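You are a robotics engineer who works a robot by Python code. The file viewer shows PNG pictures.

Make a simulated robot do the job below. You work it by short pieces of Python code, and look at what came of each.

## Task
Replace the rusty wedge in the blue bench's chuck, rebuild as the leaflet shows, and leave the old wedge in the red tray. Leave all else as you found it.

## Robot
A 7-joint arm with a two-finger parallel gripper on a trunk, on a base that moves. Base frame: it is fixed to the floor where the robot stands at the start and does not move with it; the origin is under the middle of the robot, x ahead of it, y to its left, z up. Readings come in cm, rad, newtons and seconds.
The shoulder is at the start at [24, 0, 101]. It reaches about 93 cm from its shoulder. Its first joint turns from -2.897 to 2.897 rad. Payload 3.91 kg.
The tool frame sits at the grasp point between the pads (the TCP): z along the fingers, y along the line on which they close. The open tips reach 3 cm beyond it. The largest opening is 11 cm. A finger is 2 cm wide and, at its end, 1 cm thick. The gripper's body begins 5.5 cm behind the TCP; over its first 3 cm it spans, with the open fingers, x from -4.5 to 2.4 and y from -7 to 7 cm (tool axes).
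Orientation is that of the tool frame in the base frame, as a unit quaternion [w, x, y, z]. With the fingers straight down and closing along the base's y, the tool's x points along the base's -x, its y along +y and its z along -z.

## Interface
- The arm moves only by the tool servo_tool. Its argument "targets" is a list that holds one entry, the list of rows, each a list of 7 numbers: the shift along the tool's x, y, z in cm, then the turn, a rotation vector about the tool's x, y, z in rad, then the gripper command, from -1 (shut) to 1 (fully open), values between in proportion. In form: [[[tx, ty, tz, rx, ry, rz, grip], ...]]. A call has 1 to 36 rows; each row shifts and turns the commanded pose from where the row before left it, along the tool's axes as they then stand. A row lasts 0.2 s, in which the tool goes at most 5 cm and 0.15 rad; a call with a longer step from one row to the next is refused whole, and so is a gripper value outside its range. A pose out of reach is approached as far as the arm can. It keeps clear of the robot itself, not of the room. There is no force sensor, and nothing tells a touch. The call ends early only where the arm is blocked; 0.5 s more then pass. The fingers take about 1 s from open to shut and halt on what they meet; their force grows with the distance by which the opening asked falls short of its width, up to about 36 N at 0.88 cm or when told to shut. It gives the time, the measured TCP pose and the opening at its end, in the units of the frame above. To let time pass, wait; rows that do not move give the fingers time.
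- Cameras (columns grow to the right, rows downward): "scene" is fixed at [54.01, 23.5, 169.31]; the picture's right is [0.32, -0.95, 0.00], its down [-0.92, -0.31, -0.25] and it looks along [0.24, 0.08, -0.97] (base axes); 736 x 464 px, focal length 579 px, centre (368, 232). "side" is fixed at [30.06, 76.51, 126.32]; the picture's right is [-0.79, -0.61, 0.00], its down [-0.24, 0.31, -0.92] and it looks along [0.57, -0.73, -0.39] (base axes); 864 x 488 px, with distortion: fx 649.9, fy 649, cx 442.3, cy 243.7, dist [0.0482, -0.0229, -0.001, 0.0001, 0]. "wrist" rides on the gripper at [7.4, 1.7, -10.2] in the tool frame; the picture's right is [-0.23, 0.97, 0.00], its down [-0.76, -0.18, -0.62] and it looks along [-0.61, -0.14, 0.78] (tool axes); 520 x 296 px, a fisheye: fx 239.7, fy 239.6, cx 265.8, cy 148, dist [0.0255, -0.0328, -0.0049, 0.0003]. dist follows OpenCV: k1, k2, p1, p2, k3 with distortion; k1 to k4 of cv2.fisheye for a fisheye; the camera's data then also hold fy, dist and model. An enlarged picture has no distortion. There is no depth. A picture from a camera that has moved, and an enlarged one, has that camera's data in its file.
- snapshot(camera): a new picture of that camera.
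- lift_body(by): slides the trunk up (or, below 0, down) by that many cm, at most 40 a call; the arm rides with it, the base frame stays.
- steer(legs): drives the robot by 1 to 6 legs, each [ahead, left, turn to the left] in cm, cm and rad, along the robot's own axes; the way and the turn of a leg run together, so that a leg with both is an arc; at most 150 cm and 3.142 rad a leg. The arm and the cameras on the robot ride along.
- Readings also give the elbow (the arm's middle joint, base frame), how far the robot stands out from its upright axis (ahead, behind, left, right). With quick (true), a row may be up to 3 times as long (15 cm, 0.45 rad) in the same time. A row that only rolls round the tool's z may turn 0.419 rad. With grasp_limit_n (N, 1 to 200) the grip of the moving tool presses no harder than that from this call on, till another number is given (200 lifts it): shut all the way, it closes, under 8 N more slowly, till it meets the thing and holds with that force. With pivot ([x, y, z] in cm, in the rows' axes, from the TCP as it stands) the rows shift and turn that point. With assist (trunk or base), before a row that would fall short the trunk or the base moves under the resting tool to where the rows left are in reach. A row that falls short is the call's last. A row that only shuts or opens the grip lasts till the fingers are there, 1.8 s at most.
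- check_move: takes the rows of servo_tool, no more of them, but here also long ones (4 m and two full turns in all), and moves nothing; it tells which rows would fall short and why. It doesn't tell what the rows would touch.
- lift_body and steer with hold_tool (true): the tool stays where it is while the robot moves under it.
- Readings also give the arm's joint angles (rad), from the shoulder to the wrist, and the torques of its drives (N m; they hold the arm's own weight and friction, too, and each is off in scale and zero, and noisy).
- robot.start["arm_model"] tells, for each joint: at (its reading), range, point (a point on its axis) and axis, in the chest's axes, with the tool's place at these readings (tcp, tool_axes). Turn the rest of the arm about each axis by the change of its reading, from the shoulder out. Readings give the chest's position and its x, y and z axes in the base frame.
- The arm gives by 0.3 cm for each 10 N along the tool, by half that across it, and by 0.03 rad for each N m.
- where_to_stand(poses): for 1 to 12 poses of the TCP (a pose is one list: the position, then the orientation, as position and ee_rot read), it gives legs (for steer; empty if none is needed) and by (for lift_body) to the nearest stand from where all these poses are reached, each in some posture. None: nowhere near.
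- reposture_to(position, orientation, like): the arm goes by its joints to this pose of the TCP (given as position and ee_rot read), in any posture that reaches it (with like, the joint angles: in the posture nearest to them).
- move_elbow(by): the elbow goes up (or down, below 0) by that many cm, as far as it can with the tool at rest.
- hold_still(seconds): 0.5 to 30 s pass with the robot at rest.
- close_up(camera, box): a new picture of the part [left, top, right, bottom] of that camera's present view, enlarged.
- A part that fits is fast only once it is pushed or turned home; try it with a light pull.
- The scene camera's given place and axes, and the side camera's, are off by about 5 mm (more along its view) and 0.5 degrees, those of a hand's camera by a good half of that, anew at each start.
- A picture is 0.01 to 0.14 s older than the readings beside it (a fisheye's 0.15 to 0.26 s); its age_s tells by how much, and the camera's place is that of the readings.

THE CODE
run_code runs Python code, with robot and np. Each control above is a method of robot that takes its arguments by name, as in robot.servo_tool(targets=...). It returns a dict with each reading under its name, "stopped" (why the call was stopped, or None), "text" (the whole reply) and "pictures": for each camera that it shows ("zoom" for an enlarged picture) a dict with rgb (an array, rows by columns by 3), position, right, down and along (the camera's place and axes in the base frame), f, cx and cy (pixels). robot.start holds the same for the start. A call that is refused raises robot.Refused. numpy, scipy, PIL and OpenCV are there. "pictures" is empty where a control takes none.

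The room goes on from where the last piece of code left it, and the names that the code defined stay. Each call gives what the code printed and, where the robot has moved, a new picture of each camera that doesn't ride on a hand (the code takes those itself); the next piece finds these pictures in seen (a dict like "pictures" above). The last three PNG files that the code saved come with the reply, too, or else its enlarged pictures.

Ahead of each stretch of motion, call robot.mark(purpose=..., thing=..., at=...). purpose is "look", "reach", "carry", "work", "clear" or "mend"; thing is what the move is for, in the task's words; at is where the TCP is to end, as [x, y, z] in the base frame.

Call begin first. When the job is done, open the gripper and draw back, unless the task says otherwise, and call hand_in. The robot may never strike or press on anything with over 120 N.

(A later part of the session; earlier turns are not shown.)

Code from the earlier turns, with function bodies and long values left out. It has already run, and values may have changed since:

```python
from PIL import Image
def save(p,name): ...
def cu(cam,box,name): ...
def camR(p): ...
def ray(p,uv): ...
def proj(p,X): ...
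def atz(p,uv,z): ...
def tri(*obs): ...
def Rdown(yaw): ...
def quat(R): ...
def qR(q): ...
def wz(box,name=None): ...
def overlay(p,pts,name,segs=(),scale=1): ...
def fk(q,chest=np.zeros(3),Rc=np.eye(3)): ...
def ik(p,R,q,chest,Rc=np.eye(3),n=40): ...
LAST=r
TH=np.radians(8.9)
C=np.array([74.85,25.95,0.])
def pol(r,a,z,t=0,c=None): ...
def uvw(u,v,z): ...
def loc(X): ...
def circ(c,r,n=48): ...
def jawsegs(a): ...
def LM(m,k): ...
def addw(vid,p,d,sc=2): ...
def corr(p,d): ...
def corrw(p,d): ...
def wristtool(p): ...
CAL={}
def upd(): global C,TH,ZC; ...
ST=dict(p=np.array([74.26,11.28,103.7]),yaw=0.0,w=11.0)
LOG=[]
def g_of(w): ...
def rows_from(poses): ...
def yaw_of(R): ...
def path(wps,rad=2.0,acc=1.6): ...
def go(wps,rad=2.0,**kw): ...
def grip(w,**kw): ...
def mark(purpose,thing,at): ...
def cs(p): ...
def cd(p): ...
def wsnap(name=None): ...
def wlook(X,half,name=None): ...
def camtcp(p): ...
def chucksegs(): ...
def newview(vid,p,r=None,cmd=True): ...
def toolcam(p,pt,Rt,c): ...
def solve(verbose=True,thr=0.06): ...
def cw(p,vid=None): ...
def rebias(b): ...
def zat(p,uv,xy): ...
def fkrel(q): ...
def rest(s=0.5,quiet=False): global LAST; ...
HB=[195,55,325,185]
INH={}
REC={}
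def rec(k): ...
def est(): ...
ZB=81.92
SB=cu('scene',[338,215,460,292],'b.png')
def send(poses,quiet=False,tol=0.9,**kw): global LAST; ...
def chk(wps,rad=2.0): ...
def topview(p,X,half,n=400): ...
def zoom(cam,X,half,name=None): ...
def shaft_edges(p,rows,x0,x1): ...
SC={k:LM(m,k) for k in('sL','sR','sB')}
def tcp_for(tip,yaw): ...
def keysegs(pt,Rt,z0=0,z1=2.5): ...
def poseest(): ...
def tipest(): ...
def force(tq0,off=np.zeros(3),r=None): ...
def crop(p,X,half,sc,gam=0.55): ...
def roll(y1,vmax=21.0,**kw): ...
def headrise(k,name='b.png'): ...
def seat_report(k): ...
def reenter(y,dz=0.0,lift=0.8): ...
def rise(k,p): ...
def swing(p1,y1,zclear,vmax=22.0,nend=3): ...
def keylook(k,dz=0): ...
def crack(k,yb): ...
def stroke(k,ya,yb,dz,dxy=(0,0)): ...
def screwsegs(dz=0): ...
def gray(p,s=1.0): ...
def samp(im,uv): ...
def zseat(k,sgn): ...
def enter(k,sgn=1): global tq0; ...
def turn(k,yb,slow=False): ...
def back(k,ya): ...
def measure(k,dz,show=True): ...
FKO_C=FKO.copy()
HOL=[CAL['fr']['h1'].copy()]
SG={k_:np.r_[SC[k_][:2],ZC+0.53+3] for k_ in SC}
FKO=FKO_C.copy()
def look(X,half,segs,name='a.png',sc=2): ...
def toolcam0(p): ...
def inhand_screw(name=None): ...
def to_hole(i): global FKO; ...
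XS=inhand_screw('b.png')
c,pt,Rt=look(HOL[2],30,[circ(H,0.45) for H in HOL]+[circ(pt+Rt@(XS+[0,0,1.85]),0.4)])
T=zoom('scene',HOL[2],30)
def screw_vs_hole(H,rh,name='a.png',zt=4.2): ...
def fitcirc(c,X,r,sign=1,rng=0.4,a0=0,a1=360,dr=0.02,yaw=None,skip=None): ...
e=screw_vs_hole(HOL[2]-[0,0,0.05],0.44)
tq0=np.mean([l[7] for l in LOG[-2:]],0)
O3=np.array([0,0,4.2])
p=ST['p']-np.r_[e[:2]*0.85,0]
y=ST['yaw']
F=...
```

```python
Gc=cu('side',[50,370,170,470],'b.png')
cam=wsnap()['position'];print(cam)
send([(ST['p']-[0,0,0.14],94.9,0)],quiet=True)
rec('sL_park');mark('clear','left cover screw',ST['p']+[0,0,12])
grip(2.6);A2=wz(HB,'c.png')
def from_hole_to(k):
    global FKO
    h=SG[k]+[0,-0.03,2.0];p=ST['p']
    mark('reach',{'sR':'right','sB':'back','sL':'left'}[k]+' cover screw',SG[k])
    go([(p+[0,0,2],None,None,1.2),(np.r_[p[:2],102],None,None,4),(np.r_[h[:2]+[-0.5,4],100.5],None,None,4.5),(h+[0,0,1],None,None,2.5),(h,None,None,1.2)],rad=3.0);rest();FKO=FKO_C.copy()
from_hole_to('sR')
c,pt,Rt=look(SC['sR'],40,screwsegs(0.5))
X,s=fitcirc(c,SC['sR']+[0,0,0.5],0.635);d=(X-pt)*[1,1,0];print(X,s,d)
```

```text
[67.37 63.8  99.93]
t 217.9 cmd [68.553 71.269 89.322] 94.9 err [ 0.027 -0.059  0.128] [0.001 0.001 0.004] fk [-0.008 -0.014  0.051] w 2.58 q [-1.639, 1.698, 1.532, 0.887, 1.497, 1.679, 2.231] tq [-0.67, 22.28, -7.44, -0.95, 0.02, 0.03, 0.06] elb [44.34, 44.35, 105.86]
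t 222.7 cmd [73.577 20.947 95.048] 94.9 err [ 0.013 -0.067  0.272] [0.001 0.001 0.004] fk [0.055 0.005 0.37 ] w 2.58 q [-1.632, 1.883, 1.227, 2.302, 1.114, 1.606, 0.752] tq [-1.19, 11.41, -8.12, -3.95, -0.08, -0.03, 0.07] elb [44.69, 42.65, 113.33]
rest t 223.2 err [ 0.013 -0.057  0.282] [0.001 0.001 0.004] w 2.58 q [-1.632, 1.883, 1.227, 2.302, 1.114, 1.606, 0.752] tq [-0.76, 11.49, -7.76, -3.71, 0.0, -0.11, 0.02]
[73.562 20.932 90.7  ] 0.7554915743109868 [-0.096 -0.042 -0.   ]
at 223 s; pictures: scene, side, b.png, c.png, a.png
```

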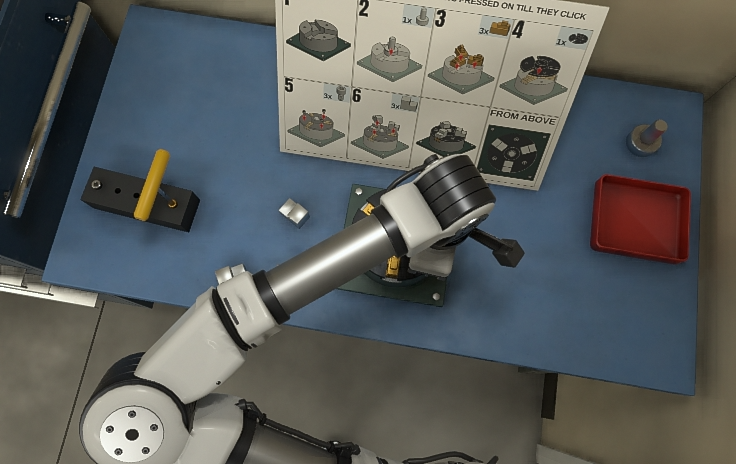

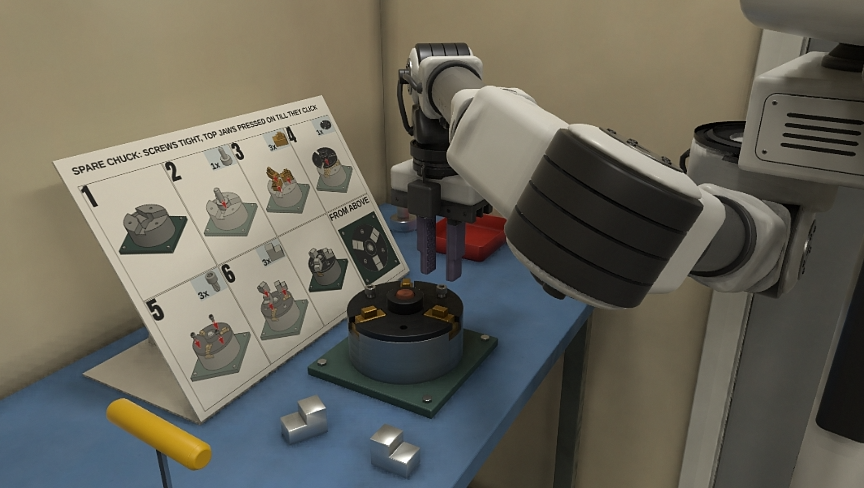

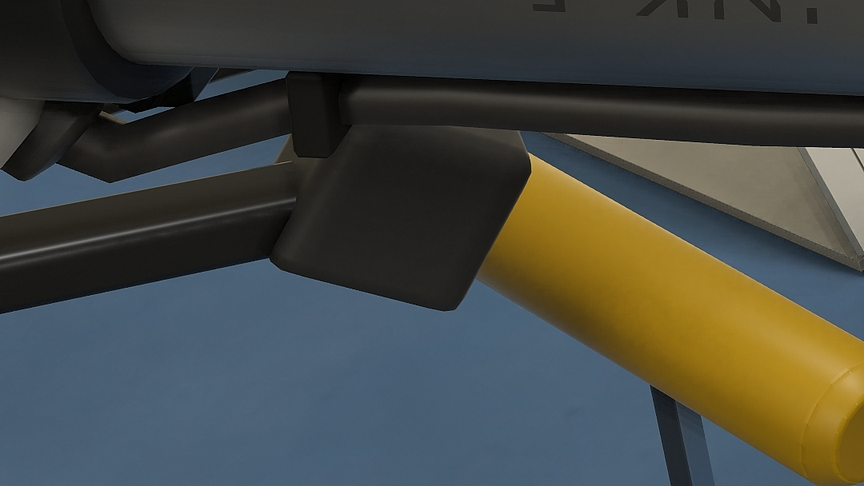

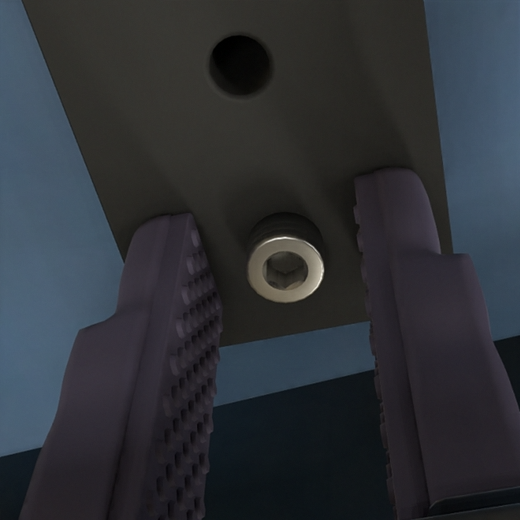

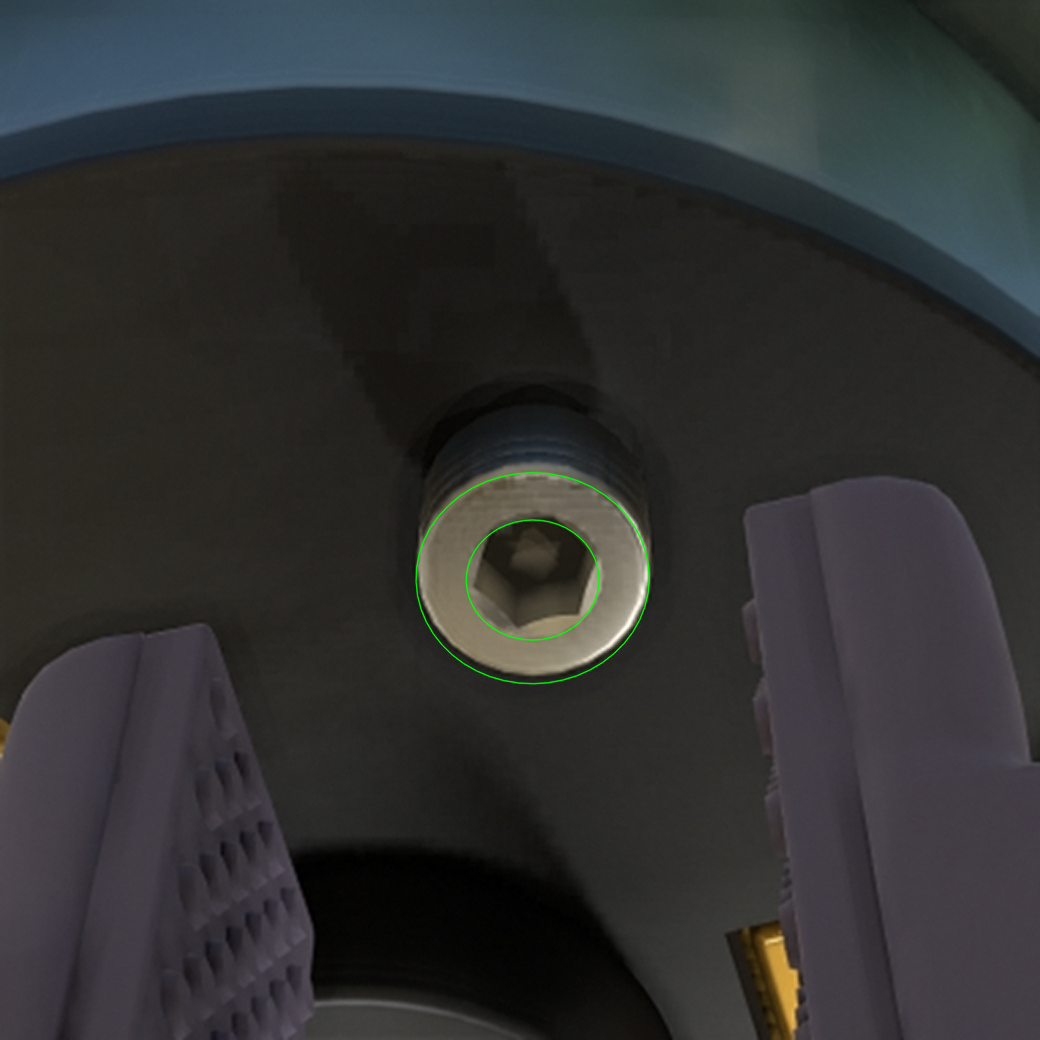

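```python
print('camera box bottom z',zat(cd(Gc),(452,310),(66.3,63.0)),zat(cd(Gc),(452,310),(68,63.0)))
def pick_screw(k,d,pt,nm,dest):
    global tq0
    tq0=np.mean([l[7] for l in LOG[-2:]],0)
    ez=np.clip(pt[2]-ST['p'][2],-0.1,0.25)*0.8
    p=np.r_[ST['p'][:2]+d[:2]*0.8,ZS+3-ez]
    go([(p+[0,0,1],None,2.3,1.0),(p,None,2.1,0.8)],quiet=True)
    grip(0);print(force(tq0,np.array([0,0,3.])))
    if not 1.05<LAST['gripper_width']<1.4: raise RuntimeError('bad grip')
    rec(k+'_seat');A1=wz(HB)
    mark('carry',nm,dest)
    go([(p+[0,0,0.8],None,None,0.4),(p+[0,0,2.0],None,None,1.2)]);F=force(tq0,np.array([0,0,3.]));print(F)
    A2=wz(HB);Image.fromarray(np.hstack([A1['rgb'],A2['rgb']]).astype(np.uint8)).save('b.png')
    if F[2]<-5 or LAST['gripper_width']<1.0: raise RuntimeError('screw not free')
ZS=ZC+0.53
pick_screw('sR',d,pt,'right cover screw',HOL[1]+[0,0,3.1])
def to_hole(i):
    global FKO
    h=HOL[i]+[0.05,0.04,4.3+0.3];p=ST['p']
    go([(np.r_[p[:2]+[-0.5,4],102.5],None,None,4),(np.r_[h[:2],102.5],94.9,None,4.5),(h,None,None,2.5)],rad=3.5);rest();FKO=np.array([-0.05,0.03,0.05])
to_hole(1)
e=screw_vs_hole(HOL[1]-[0,0,0.05],0.44)
```

```text
camera box bottom z 99.39527982889604 98.28431073145451
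t 225.0 cmd [73.5   20.914 92.848] 94.9 err [0.14  0.016 0.172] [0.001 0.001 0.004] fk [0.053 0.068 0.222] w 1.24 q [-1.632, 1.857, 1.283, 2.334, 1.168, 1.573, 0.74] tq [-0.73, 11.39, -7.95, -3.28, -0.01, -0.1, 0.01] elb [45.14, 42.96, 111.82]
[-0.157  0.038  1.229 -0.029]
t 226.0 cmd [73.5   20.914 94.848] 94.9 err [-0.06   0.026  0.102] [0.001 0.001 0.004] fk [-0.052  0.051  0.228] w 1.23 q [-1.637, 1.876, 1.232, 2.313, 1.121, 1.602, 0.749] tq [-0.06, 11.75, -7.65, -3.72, -0.05, -0.22, -0.02] elb [44.74, 42.47, 113.19]
[-0.453  0.502  1.002 -0.061]
t 230.5 cmd [68.727 68.227 91.012] 94.9 err [-0.057  0.023  0.148] [0.001 0.001 0.004] fk [-0.057  0.065  0.263] w 1.23 q [-1.71, 1.717, 1.494, 1.061, 1.48, 1.709, 2.121] tq [-0.88, 21.67, -8.74, -0.52, 0.0, -0.17, -0.03] elb [41.78, 44.17, 106.45]
rest t 231.0 err [-0.057  0.023  0.178] [0.001 0.001 0.004] w 1.23 q [-1.71, 1.717, 1.494, 1.061, 1.48, 1.709, 2.121] tq [-0.59, 22.26, -8.6, -0.89, 0.0, -0.08, 0.03]
in hand [0.055 0.005 4.2  ] 1.59 hole shift [0.075 0.035 0.   ] 1.0 tip-hole [-0.118 -0.001  0.646]
at 231 s; pictures: scene, side, b.png, a.png
```

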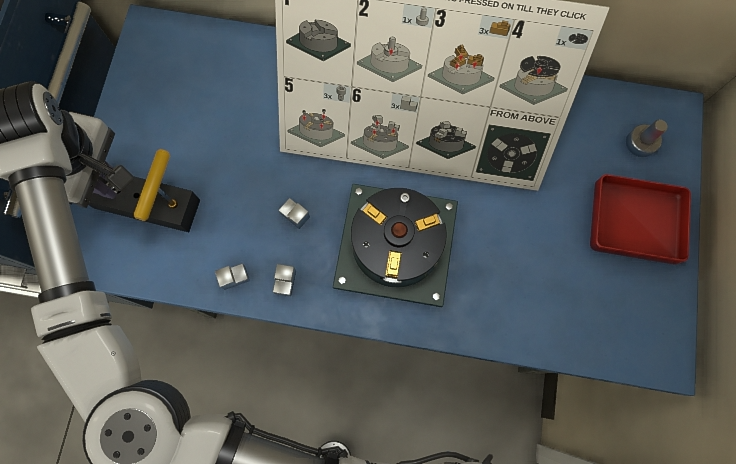

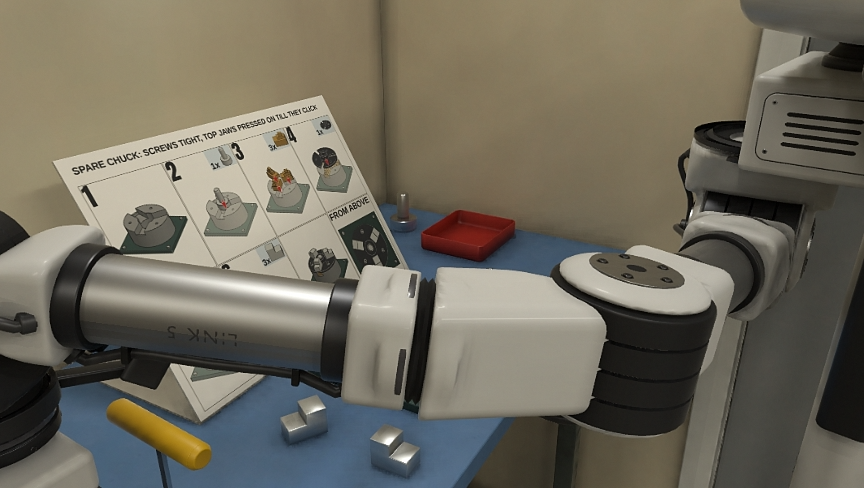

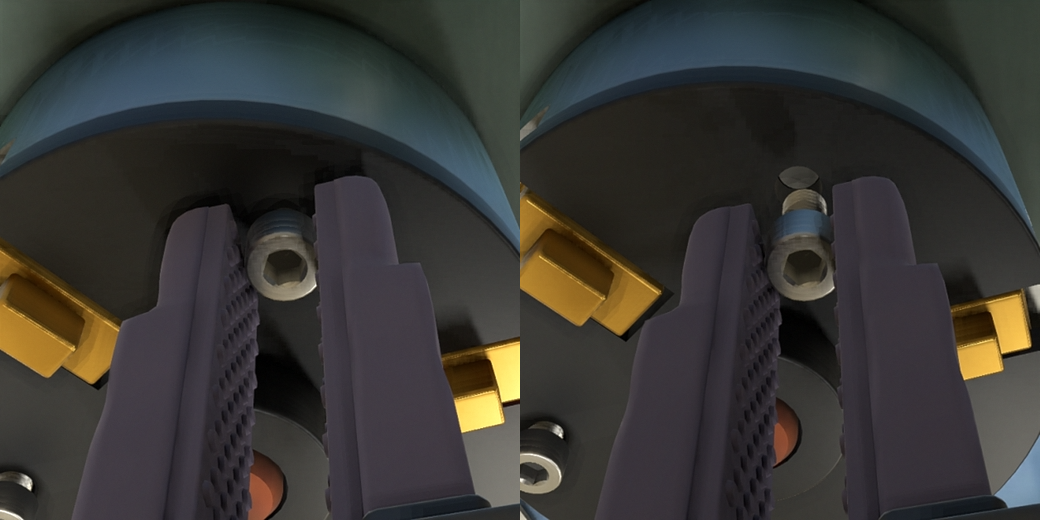

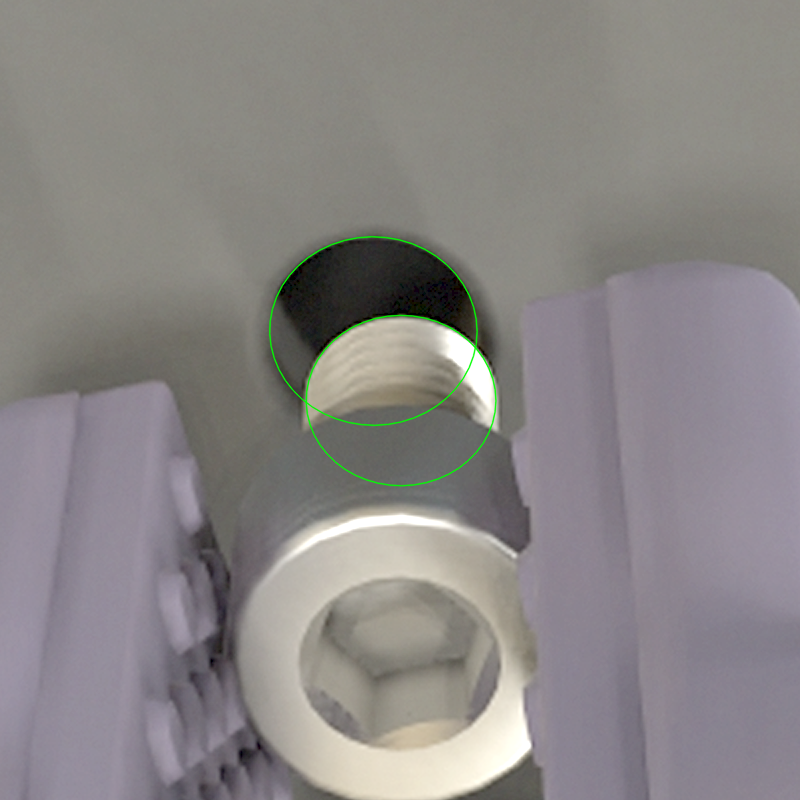

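```python
def set_screw(k,e,nm,zend=89.3):
    global tq0
    tq0=np.mean([l[7] for l in LOG[-2:]],0)
    p=ST['p']-np.r_[e[:2]*0.85,0];y=ST['yaw']
    send([(p-[0,0,a],y,0) for a in(0.1,0.45,0.75,1.0)],quiet=True);F=force(tq0,O3);print(F)
    if F[2]>4: raise RuntimeError('screw not entering')
    z0=ST['p'][2];send([(np.r_[p[:2],z0+(zend-z0)*t],y,0) for t in(0.45,0.8,1)],quiet=True);F=force(tq0,O3);print(F,poseest()[0])
    if F[2]>7: raise RuntimeError('screw blocked')
    rec(k+'_park');mark('clear',nm,ST['p']+[0,0,12])
    grip(2.6,quiet=True);wz(HB,'c.png')
set_screw('sR',e,'right cover screw')
from_hole_to('sB')
c,pt,Rt=look(SC['sB'],40,screwsegs(0.5))
X,s=fitcirc(c,SC['sB']+[0,0,0.5],0.635);d=(X-pt)*[1,1,0];print(X,s,d)
```

```text
[-0.054 -0.175  1.088 -0.027]
[-0.159  0.079  1.99   0.002] [68.794 68.306 89.495]
t 238.1 cmd [80.299 26.389 95.048] 94.9 err [-0.029  0.151  0.122] [0.001 0.001 0.004] fk [-0.06  -0.013  0.19 ] w 2.61 q [-1.548, 1.909, 1.36, 2.051, 1.176, 1.593, 0.942] tq [-1.18, 12.82, -9.01, -3.36, -0.02, -0.12, 0.07] elb [47.75, 42.22, 113.39]
rest t 238.6 err [-0.039  0.161  0.142] [0.001 0.001 0.004] w 2.61 q [-1.55, 1.909, 1.36, 2.049, 1.176, 1.595, 0.944] tq [-0.78, 13.18, -8.99, -3.13, -0.01, -0.08, 0.03]
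[80.339 26.454 90.7  ] 0.7802707252890752 [ 0.092 -0.1   -0.   ]
at 239 s; pictures: scene, side, c.png, a.png
```

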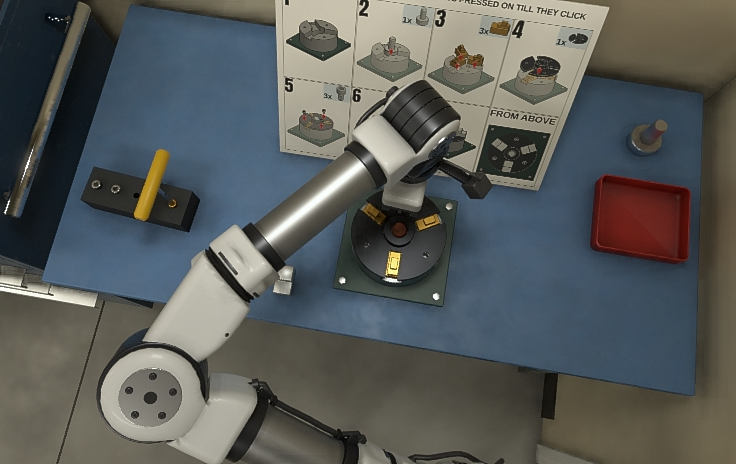

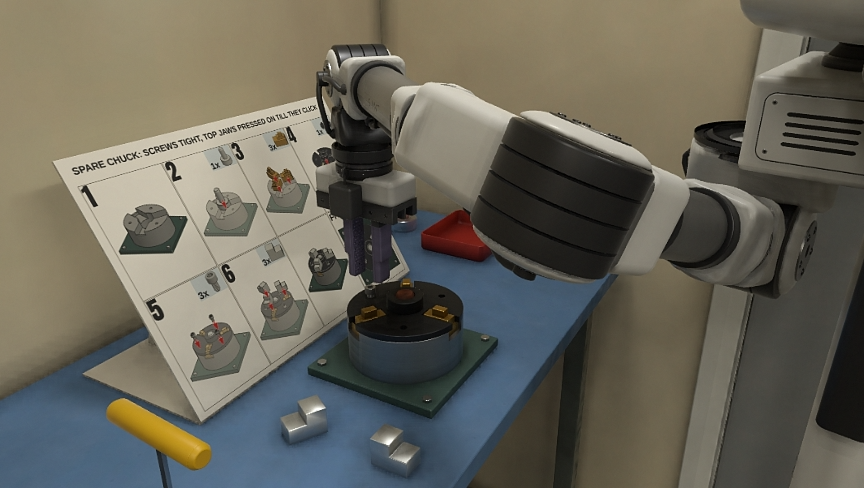

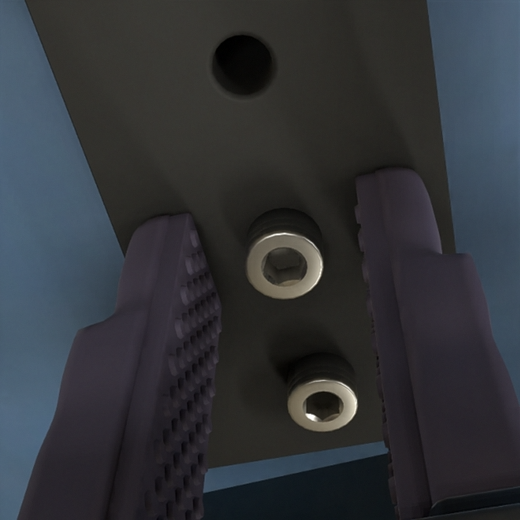

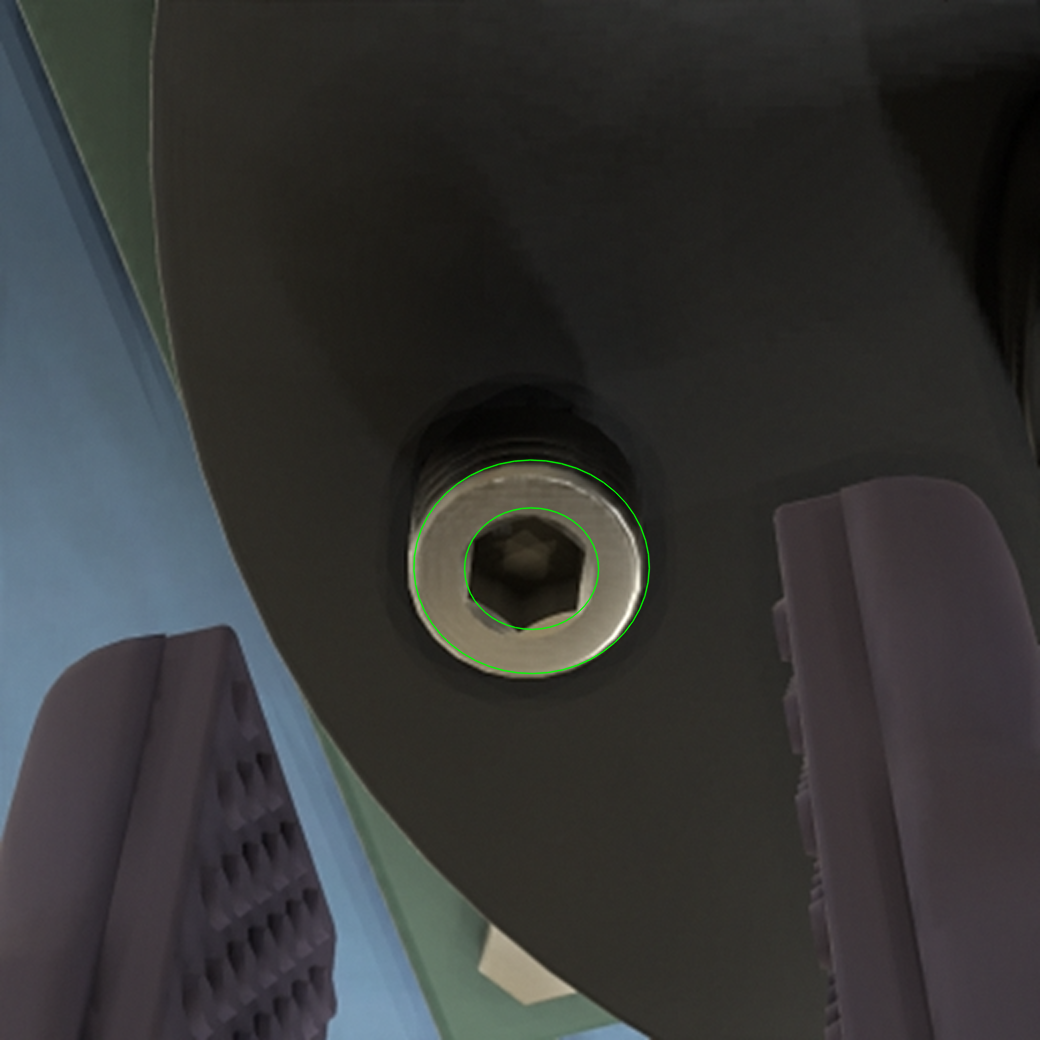

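```python
pick_screw('sB',d,pt,'back cover screw',HOL[0]+[0,0,3.1])
def to_hole(i):
    global FKO
    h=HOL[i]+[0.1,0.04,4.3+0.3];p=ST['p']
    go([(np.r_[p[:2]+[-0.5,4],102.5],None,None,4),(np.r_[h[:2],102.5],94.9,None,4.5),(h,None,None,2.5)],rad=3.0);rest();FKO=np.array([-0.05,0.03,0.05])
to_hole(0)
e=screw_vs_hole(HOL[0]-[0,0,0.05],0.44)
```

```text
t 240.6 cmd [80.372 26.309 92.882] 94.9 err [-0.112  0.091 -0.022] [-0.     0.003  0.004] fk [-0.031  0.098  0.202] w 1.19 q [-1.543, 1.885, 1.403, 2.072, 1.216, 1.564, 0.93] tq [-0.75, 13.3, -8.96, -3.03, 0.03, -0.14, 0.02] elb [47.95, 42.47, 112.48]
[-0.236 -0.041  0.317 -0.026]
t 241.6 cmd [80.372 26.309 94.882] 94.9 err [0.108 0.121 0.118] [0.001 0.001 0.004] fk [-0.016  0.125  0.18 ] w 1.19 q [-1.545, 1.906, 1.365, 2.051, 1.182, 1.592, 0.939] tq [-0.49, 13.81, -9.23, -3.49, -0.07, -0.02, 0.07] elb [47.94, 42.24, 113.29]
[ 0.391  0.039 -1.612  0.021]
t 245.9 cmd [69.01  65.249 91.012] 94.9 err [0.07  0.011 0.198] [-0.     0.003  0.004] fk [0.068 0.092 0.186] w 1.18 q [-1.763, 1.709, 1.471, 1.216, 1.477, 1.712, 2.018] tq [-1.02, 20.56, -9.3, -0.44, 0.06, -0.16, -0.01] elb [40.36, 44.3, 106.58]
rest t 246.4 err [ 0.16  -0.059  0.228] [-0.     0.003  0.004] w 1.18 q [-1.763, 1.707, 1.473, 1.218, 1.477, 1.71, 2.016] tq [-0.59, 20.9, -9.29, -0.89, 0.0, -0.05, 0.04]
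in hand [0.034 0.013 4.2  ] 1.5 hole shift [0.08 0.01 0.  ] 1.01 tip-hole [0.082 0.016 0.666]
at 246 s; pictures: scene, side, b.png, a.png
```

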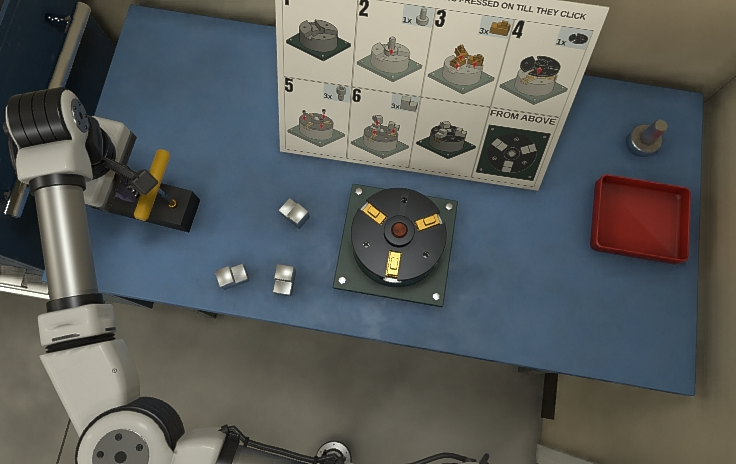

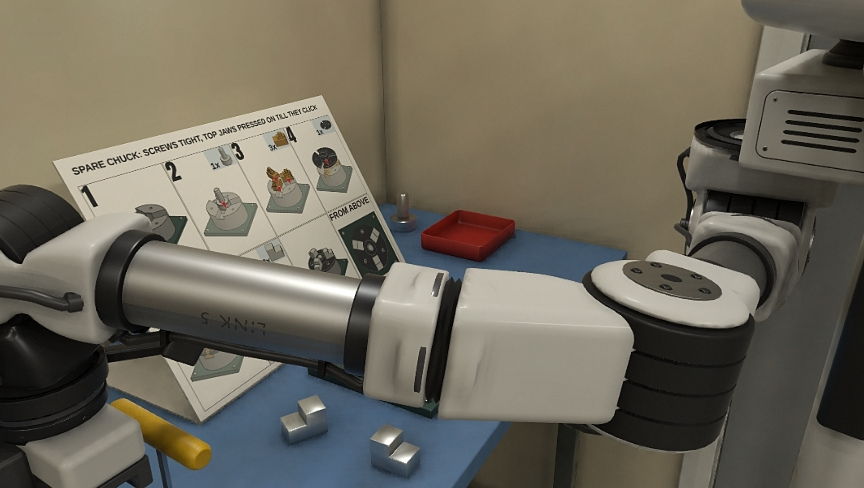

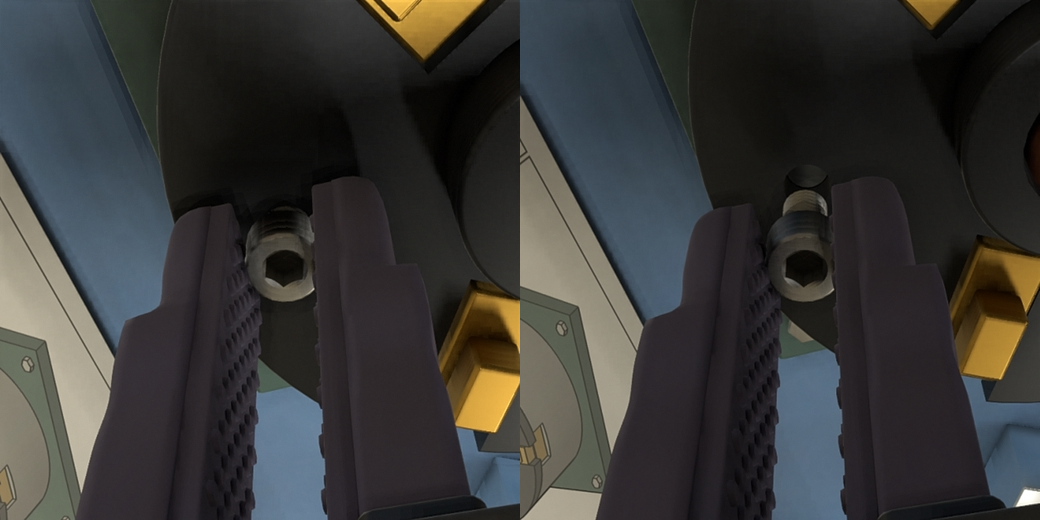

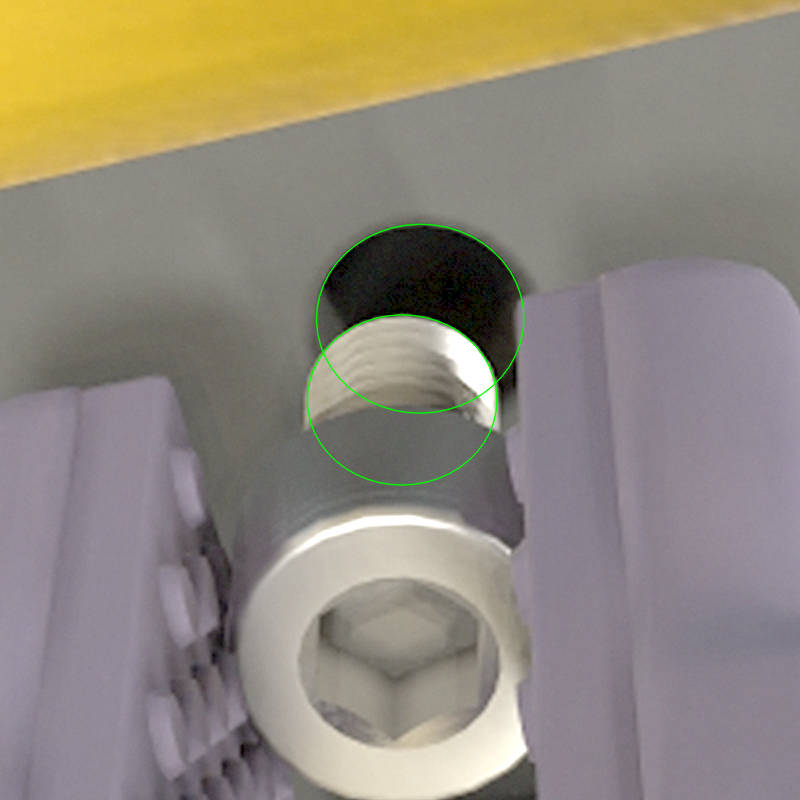

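```python
set_screw('sB',e,'back cover screw',89.28)
print(np.mean([l[3] for l in LOG[-14:]],0))
b=np.array([0.02,0.03,0.14]);ST['p']=ST['p']+b
for k_ in REC: REC[k_]['cmd']=REC[k_]['cmd']+b
CG=pol(0,0,ZC+3.25);h=CG+[0,0,2.3];p=ST['p']
mark('reach','cover',CG)
go([(p+[0,0,2],None,None,1.2),(np.r_[p[:2],102],None,None,4),(np.r_[p[:2]+[1,-9],102],100,3.0,4.5),(h+[0,0,2.5],129,5.4,4.5),(h,None,None,1.2)],rad=3.0);rest();FKO=np.array([0,0.06,0.1])
c,pt,Rt=look(pol(0,0,ZC+1),60,[circ(pol(0,0,ZC+1.45),2.15),circ(pol(0,0,ZC+1.45),1.15),circ(pol(0,0,ZC),6.75)]);print(pt-CG)
```

```text
[-0.137 -0.253  0.312 -0.024]
[0.281 0.396 2.346 0.055] [68.953 65.265 89.529]
[-0.014  0.069  0.123]
t 253.5 cmd [75.367 25.639 95.068] 129.0 err [0.013 0.001 0.022] [-0.002  0.001  0.003] fk [-0.039 -0.005  0.156] w 5.39 q [-1.667, 1.873, 1.281, 2.197, 1.155, 1.618, 0.302] tq [-0.96, 11.99, -8.69, -3.24, -0.02, -0.13, 0.06] elb [43.89, 42.55, 112.48]
rest t 254.0 err [0.023 0.001 0.032] [-0.002  0.001  0.003] w 5.39 q [-1.667, 1.873, 1.281, 2.197, 1.155, 1.618, 0.302] tq [-0.7, 12.46, -8.49, -3.29, 0.02, -0.12, 0.03]
[0.003 0.023 2.359]
at 254 s; pictures: scene, side, c.png, a.png
```

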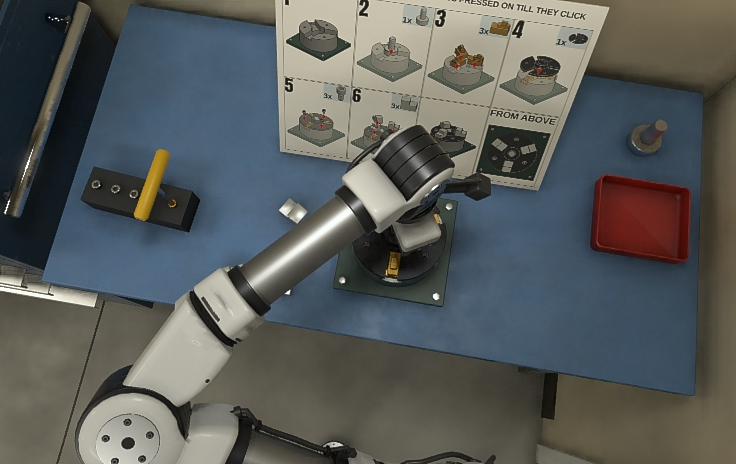

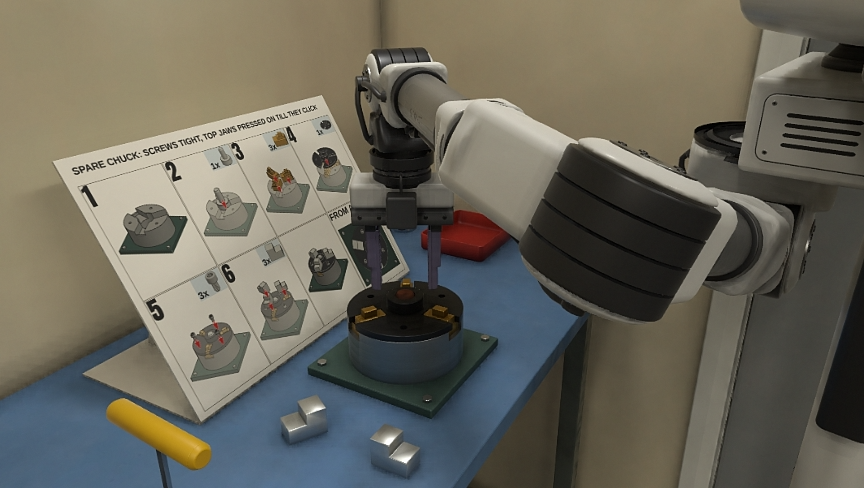

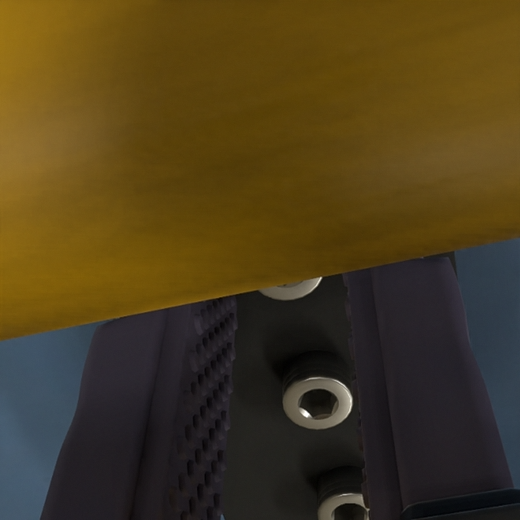

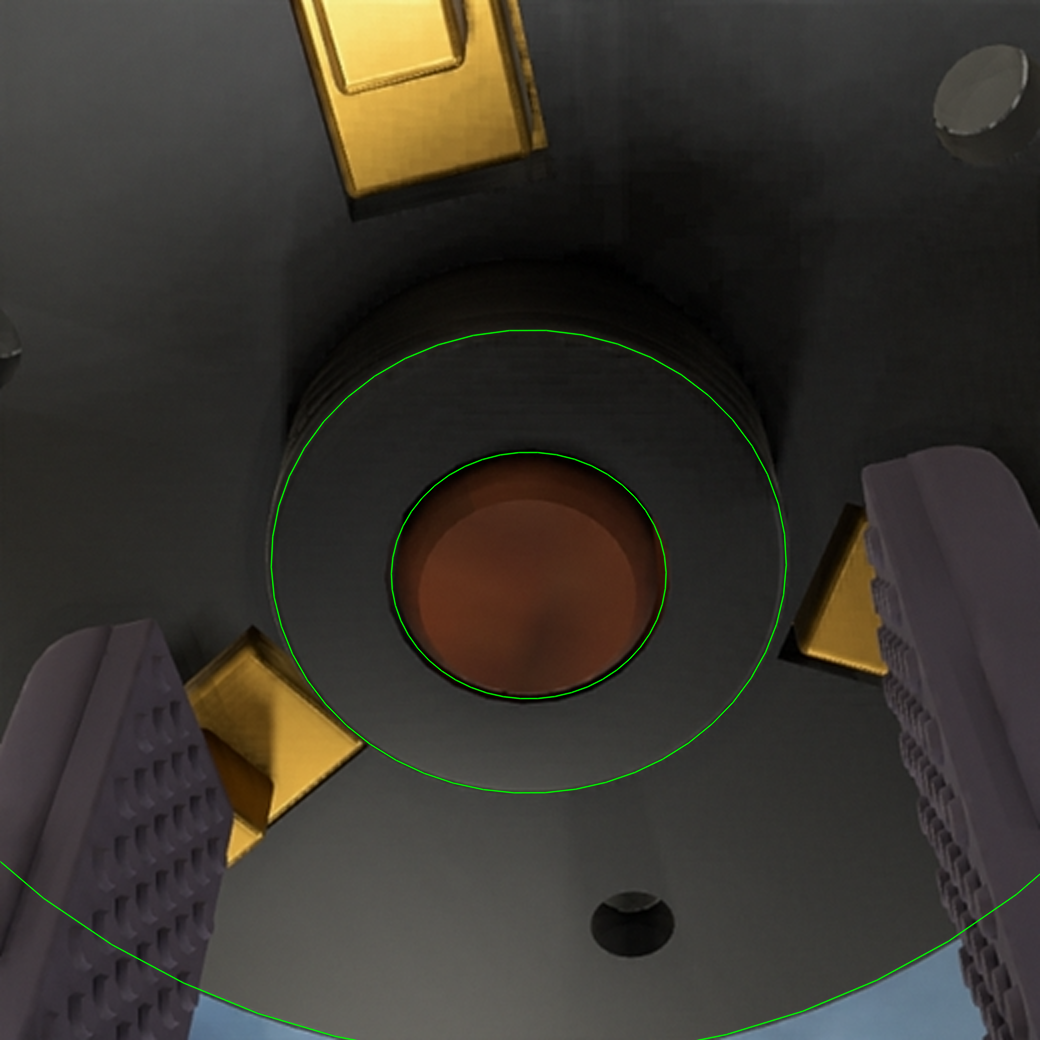

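```python
tq0=np.mean([l[7] for l in LOG[-2:]],0)
go([(CG+[0,-0.02,0],None,5.2,1.0)],quiet=True)
grip(0);print(force(tq0,np.array([0,0,2.4])))
WB=[150,10,400,210]
rec('cover_seat');REC['cover_seat']['pic']=wz(HB);REC['cover_seat']['wide']=wz(WB,'a.png')
CP=uvw(-6.5,-28,ZB+0.8+3.25)
mark('carry','cover',CP)
p=ST['p']
go([(p+[0,0,1.5],None,None,0.5),(p+[0,0,4.0],None,None,1.0)]);rest();print(force(tq0,np.array([0,0,2.4])))
INH['cover']=wz(WB,'b.png');T=cu('side',[335,230,479,345],'c.png')
```

```text
t 256.1 cmd [75.367 25.619 92.768] 129.0 err [ 0.063 -0.019  0.012] [-0.001  0.003  0.001] fk [-0.013  0.054  0.149] w 4.25 q [-1.665, 1.848, 1.332, 2.225, 1.206, 1.587, 0.293] tq [-0.7, 12.33, -8.44, -3.01, 0.04, -0.11, 0.03] elb [43.62, 43.15, 111.48]
[-0.034 -0.153  0.747 -0.012]
t 257.8 cmd [75.367 25.619 96.768] 129.0 err [-0.057  0.171 -0.008] [-0.001  0.003  0.001] fk [-0.058  0.16   0.136] w 4.25 q [-1.67, 1.888, 1.246, 2.176, 1.124, 1.644, 0.314] tq [-0.73, 13.84, -11.44, -5.08, -0.07, -0.01, 0.02] elb [43.62, 42.51, 113.04]
rest t 258.3 err [-0.067  0.161 -0.018] [-0.001  0.003  0.001] w 4.25 q [-1.67, 1.888, 1.246, 2.178, 1.126, 1.644, 0.314] tq [-0.81, 13.17, -11.27, -4.78, 0.01, -0.13, 0.02]
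[-0.065 -0.015 -8.678 -0.026]
at 258 s; pictures: scene, side, a.png, b.png, c.png
```

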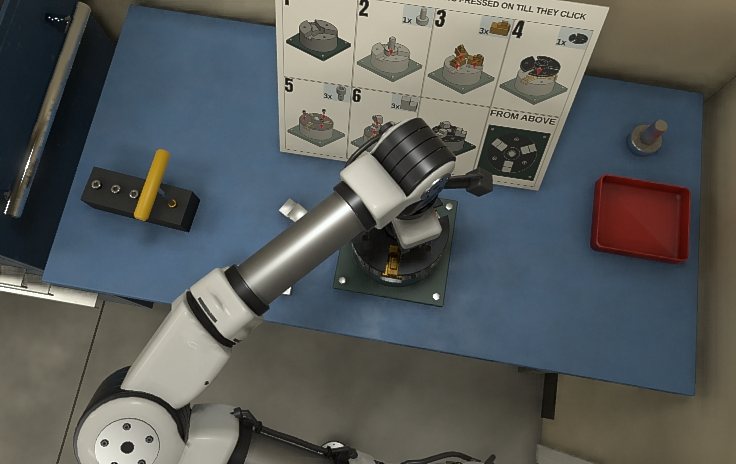

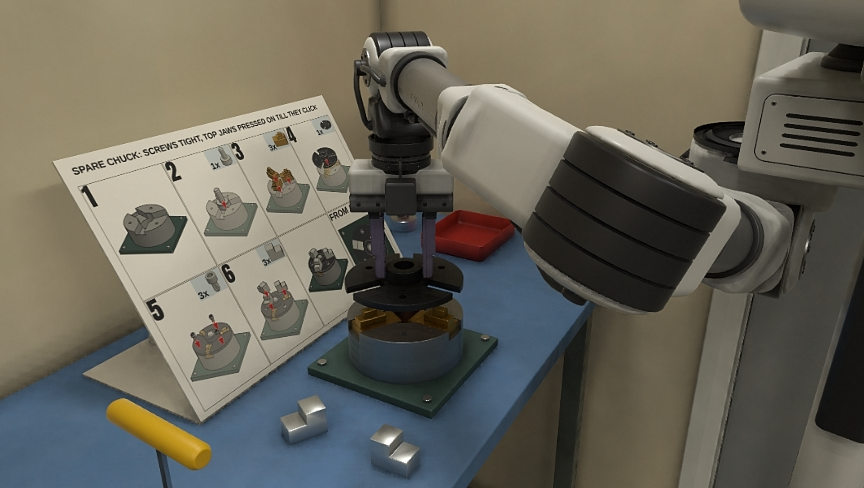

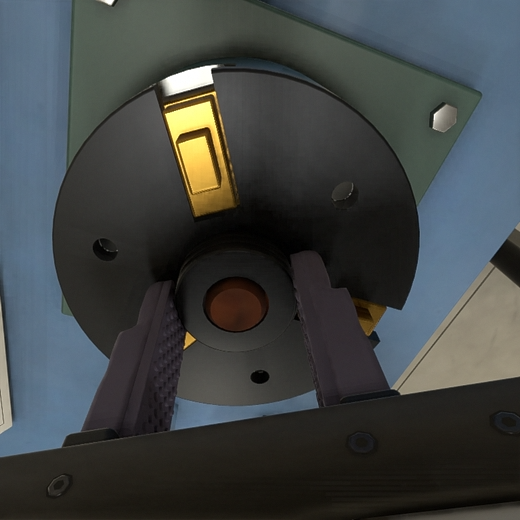

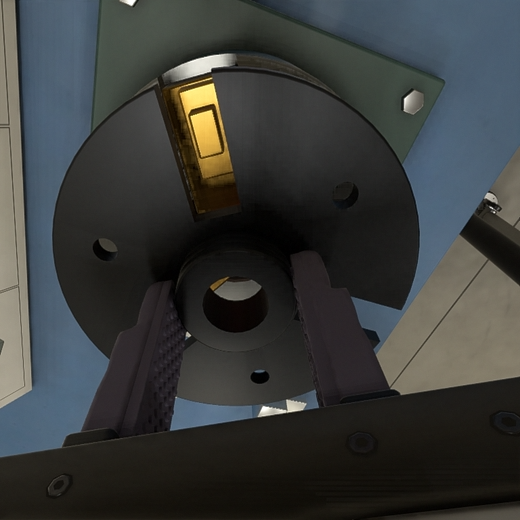

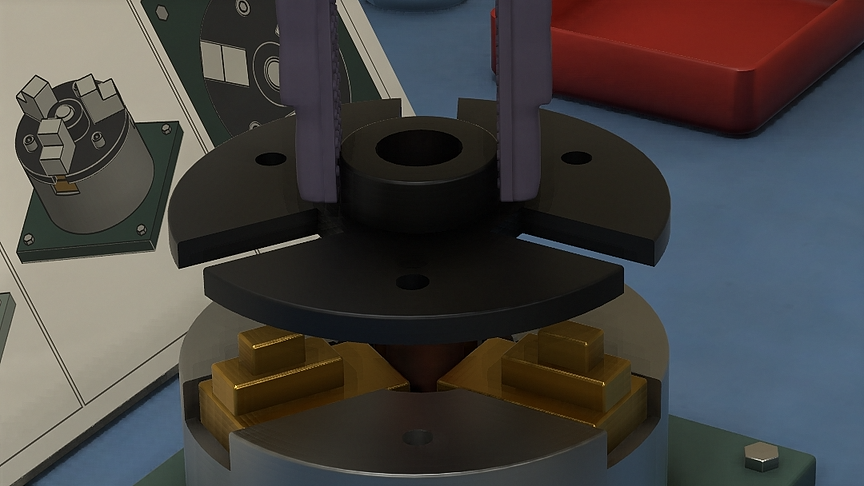

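```python
wps=[(np.r_[CP[:2],96.8],None,None,3.5),(CP+[0,0,3.5],None,None,2.5)]
chk(wps+[(CP,None,None,1)])
go(wps,rad=3.5);print(LAST['elbow'])
tq0=np.array(LAST['joint torques'])
if LAST['elbow'][2]>104:
    go([(CP+[0,0,1],None,None,1.5),(CP-[0,0,0.03],None,None,0.5)]);print(force(tq0,np.array([0,0,2.4])))
wz(WB,'b.png')
```

```text
16 every row is in reach
t 261.2 cmd [73.322 -3.033 89.47 ] 129.0 err [0.048 0.093 0.04 ] [-0.001  0.003  0.001] fk [ 0.071 -0.02   0.185] w 4.25 q [-0.881, 1.887, 1.389, 2.381, 1.222, 1.464, -0.618] tq [-1.05, 11.91, -10.72, -4.19, -0.02, -0.09, 0.06] elb [68.14, 32.45, 112.76]
[68.14, 32.45, 112.76]
t 262.3 cmd [73.322 -3.033 85.94 ] 129.0 err [0.028 0.003 0.21 ] [-0.001  0.003  0.001] fk [-0.066  0.064  0.264] w 4.25 q [-0.867, 1.857, 1.487, 2.409, 1.314, 1.415, -0.642] tq [-0.16, 12.68, -8.57, -2.49, 0.37, -0.25, -0.06] elb [68.67, 32.51, 111.25]
[-1.604  0.652  9.96  -0.096]
at 262 s; pictures: scene, side, b.png
```

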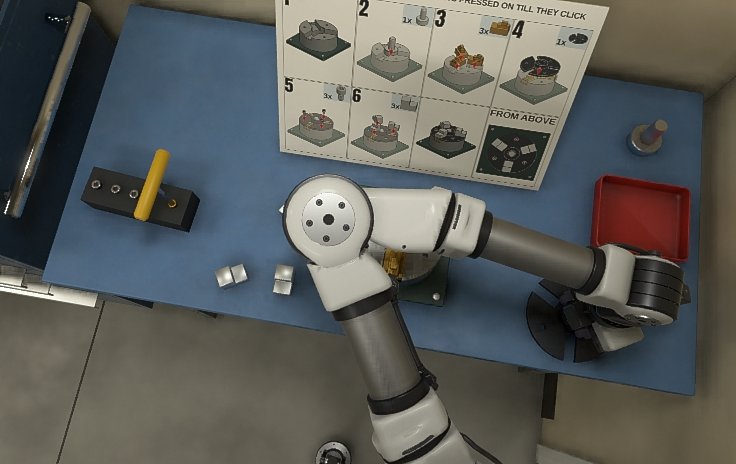

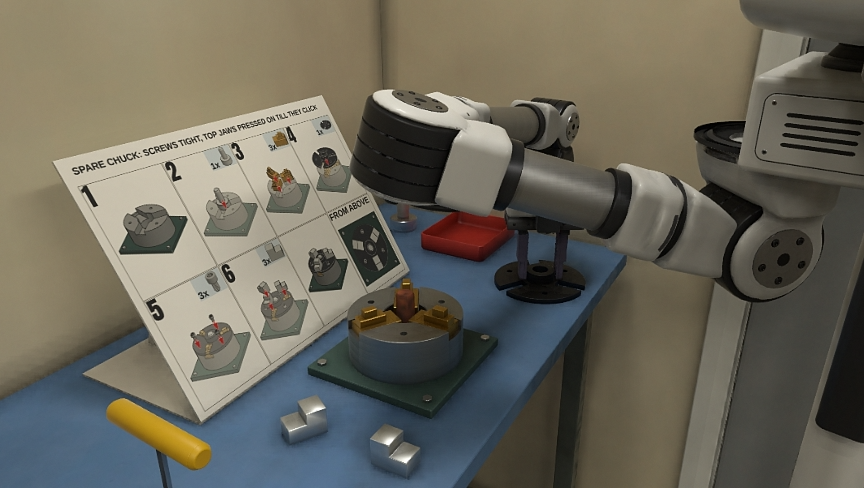

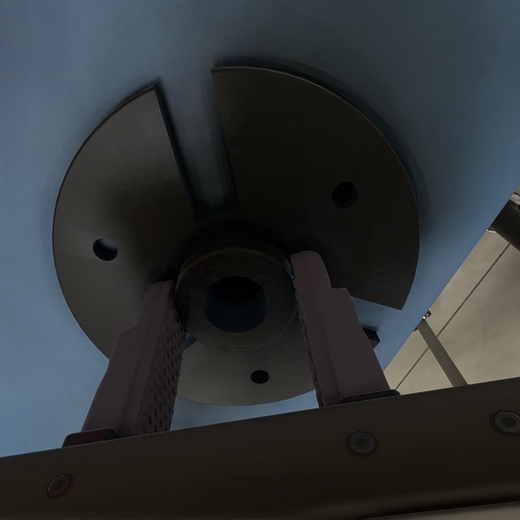

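```python
rec('cover_park');REC['cover_park']['wide']=wz(WB)
mark('clear','cover',ST['p']+[0,0,10])
grip(5.4);rec('cover_open');REC['cover_open']['wide']=wz(WB);REC['cover_open']['pic']=wz(HB)
M1=cu('side',[335,260,479,341],'a.png')
c=cd(M1)
def onplane(c,uv,a,t):
    o,d=ray(c,uv);aa=np.radians(a)+TH;n=np.array([-np.sin(aa),np.cos(aa),0]);X=o+d*((t-(o-C)@n)/(d@n));return np.array([(X-C)[:2]@[np.cos(aa),np.sin(aa)],X[2]-ZC])
k=cs(SB)
def rt_(X,a):
    aa=np.radians(a)+TH;d=X-C;return np.array([d[0]*np.cos(aa)+d[1]*np.sin(aa),-d[0]*np.sin(aa)+d[1]*np.cos(aa),X[2]-ZC])
for uv in[(323,255),(365,262),(313,318),(355,325)]: print('tenon',rt_(atz(k,uv,ZC+0.85),180))
for uv in[(318,221),(377,231),(295,356),(358,367)]: print('mid',rt_(atz(k,uv,ZC+0.05),180))
```

```text
t 263.1 cmd [73.322 -3.033 85.94 ] 129.0 err [0.098 0.013 0.03 ] [-0.001  0.003  0.001] fk [0.03  0.061 0.146] w 5.41 q [-0.866, 1.855, 1.491, 2.407, 1.318, 1.414, -0.644] tq [-0.75, 11.37, -7.9, -1.97, 0.03, -0.12, 0.0] elb [68.73, 32.6, 111.05]
tenon [ 3.952 -0.455  0.85 ]
tenon [3.95  0.539 0.85 ]
tenon [ 5.471 -0.445  0.85 ]
tenon [5.468 0.544 0.85 ]
mid [ 2.983 -0.695  0.05 ]
mid [2.984 0.719 0.05 ]
mid [ 6.275 -0.708  0.05 ]
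mid [6.281 0.788 0.05 ]
at 263 s; pictures: scene, side, a.png
```

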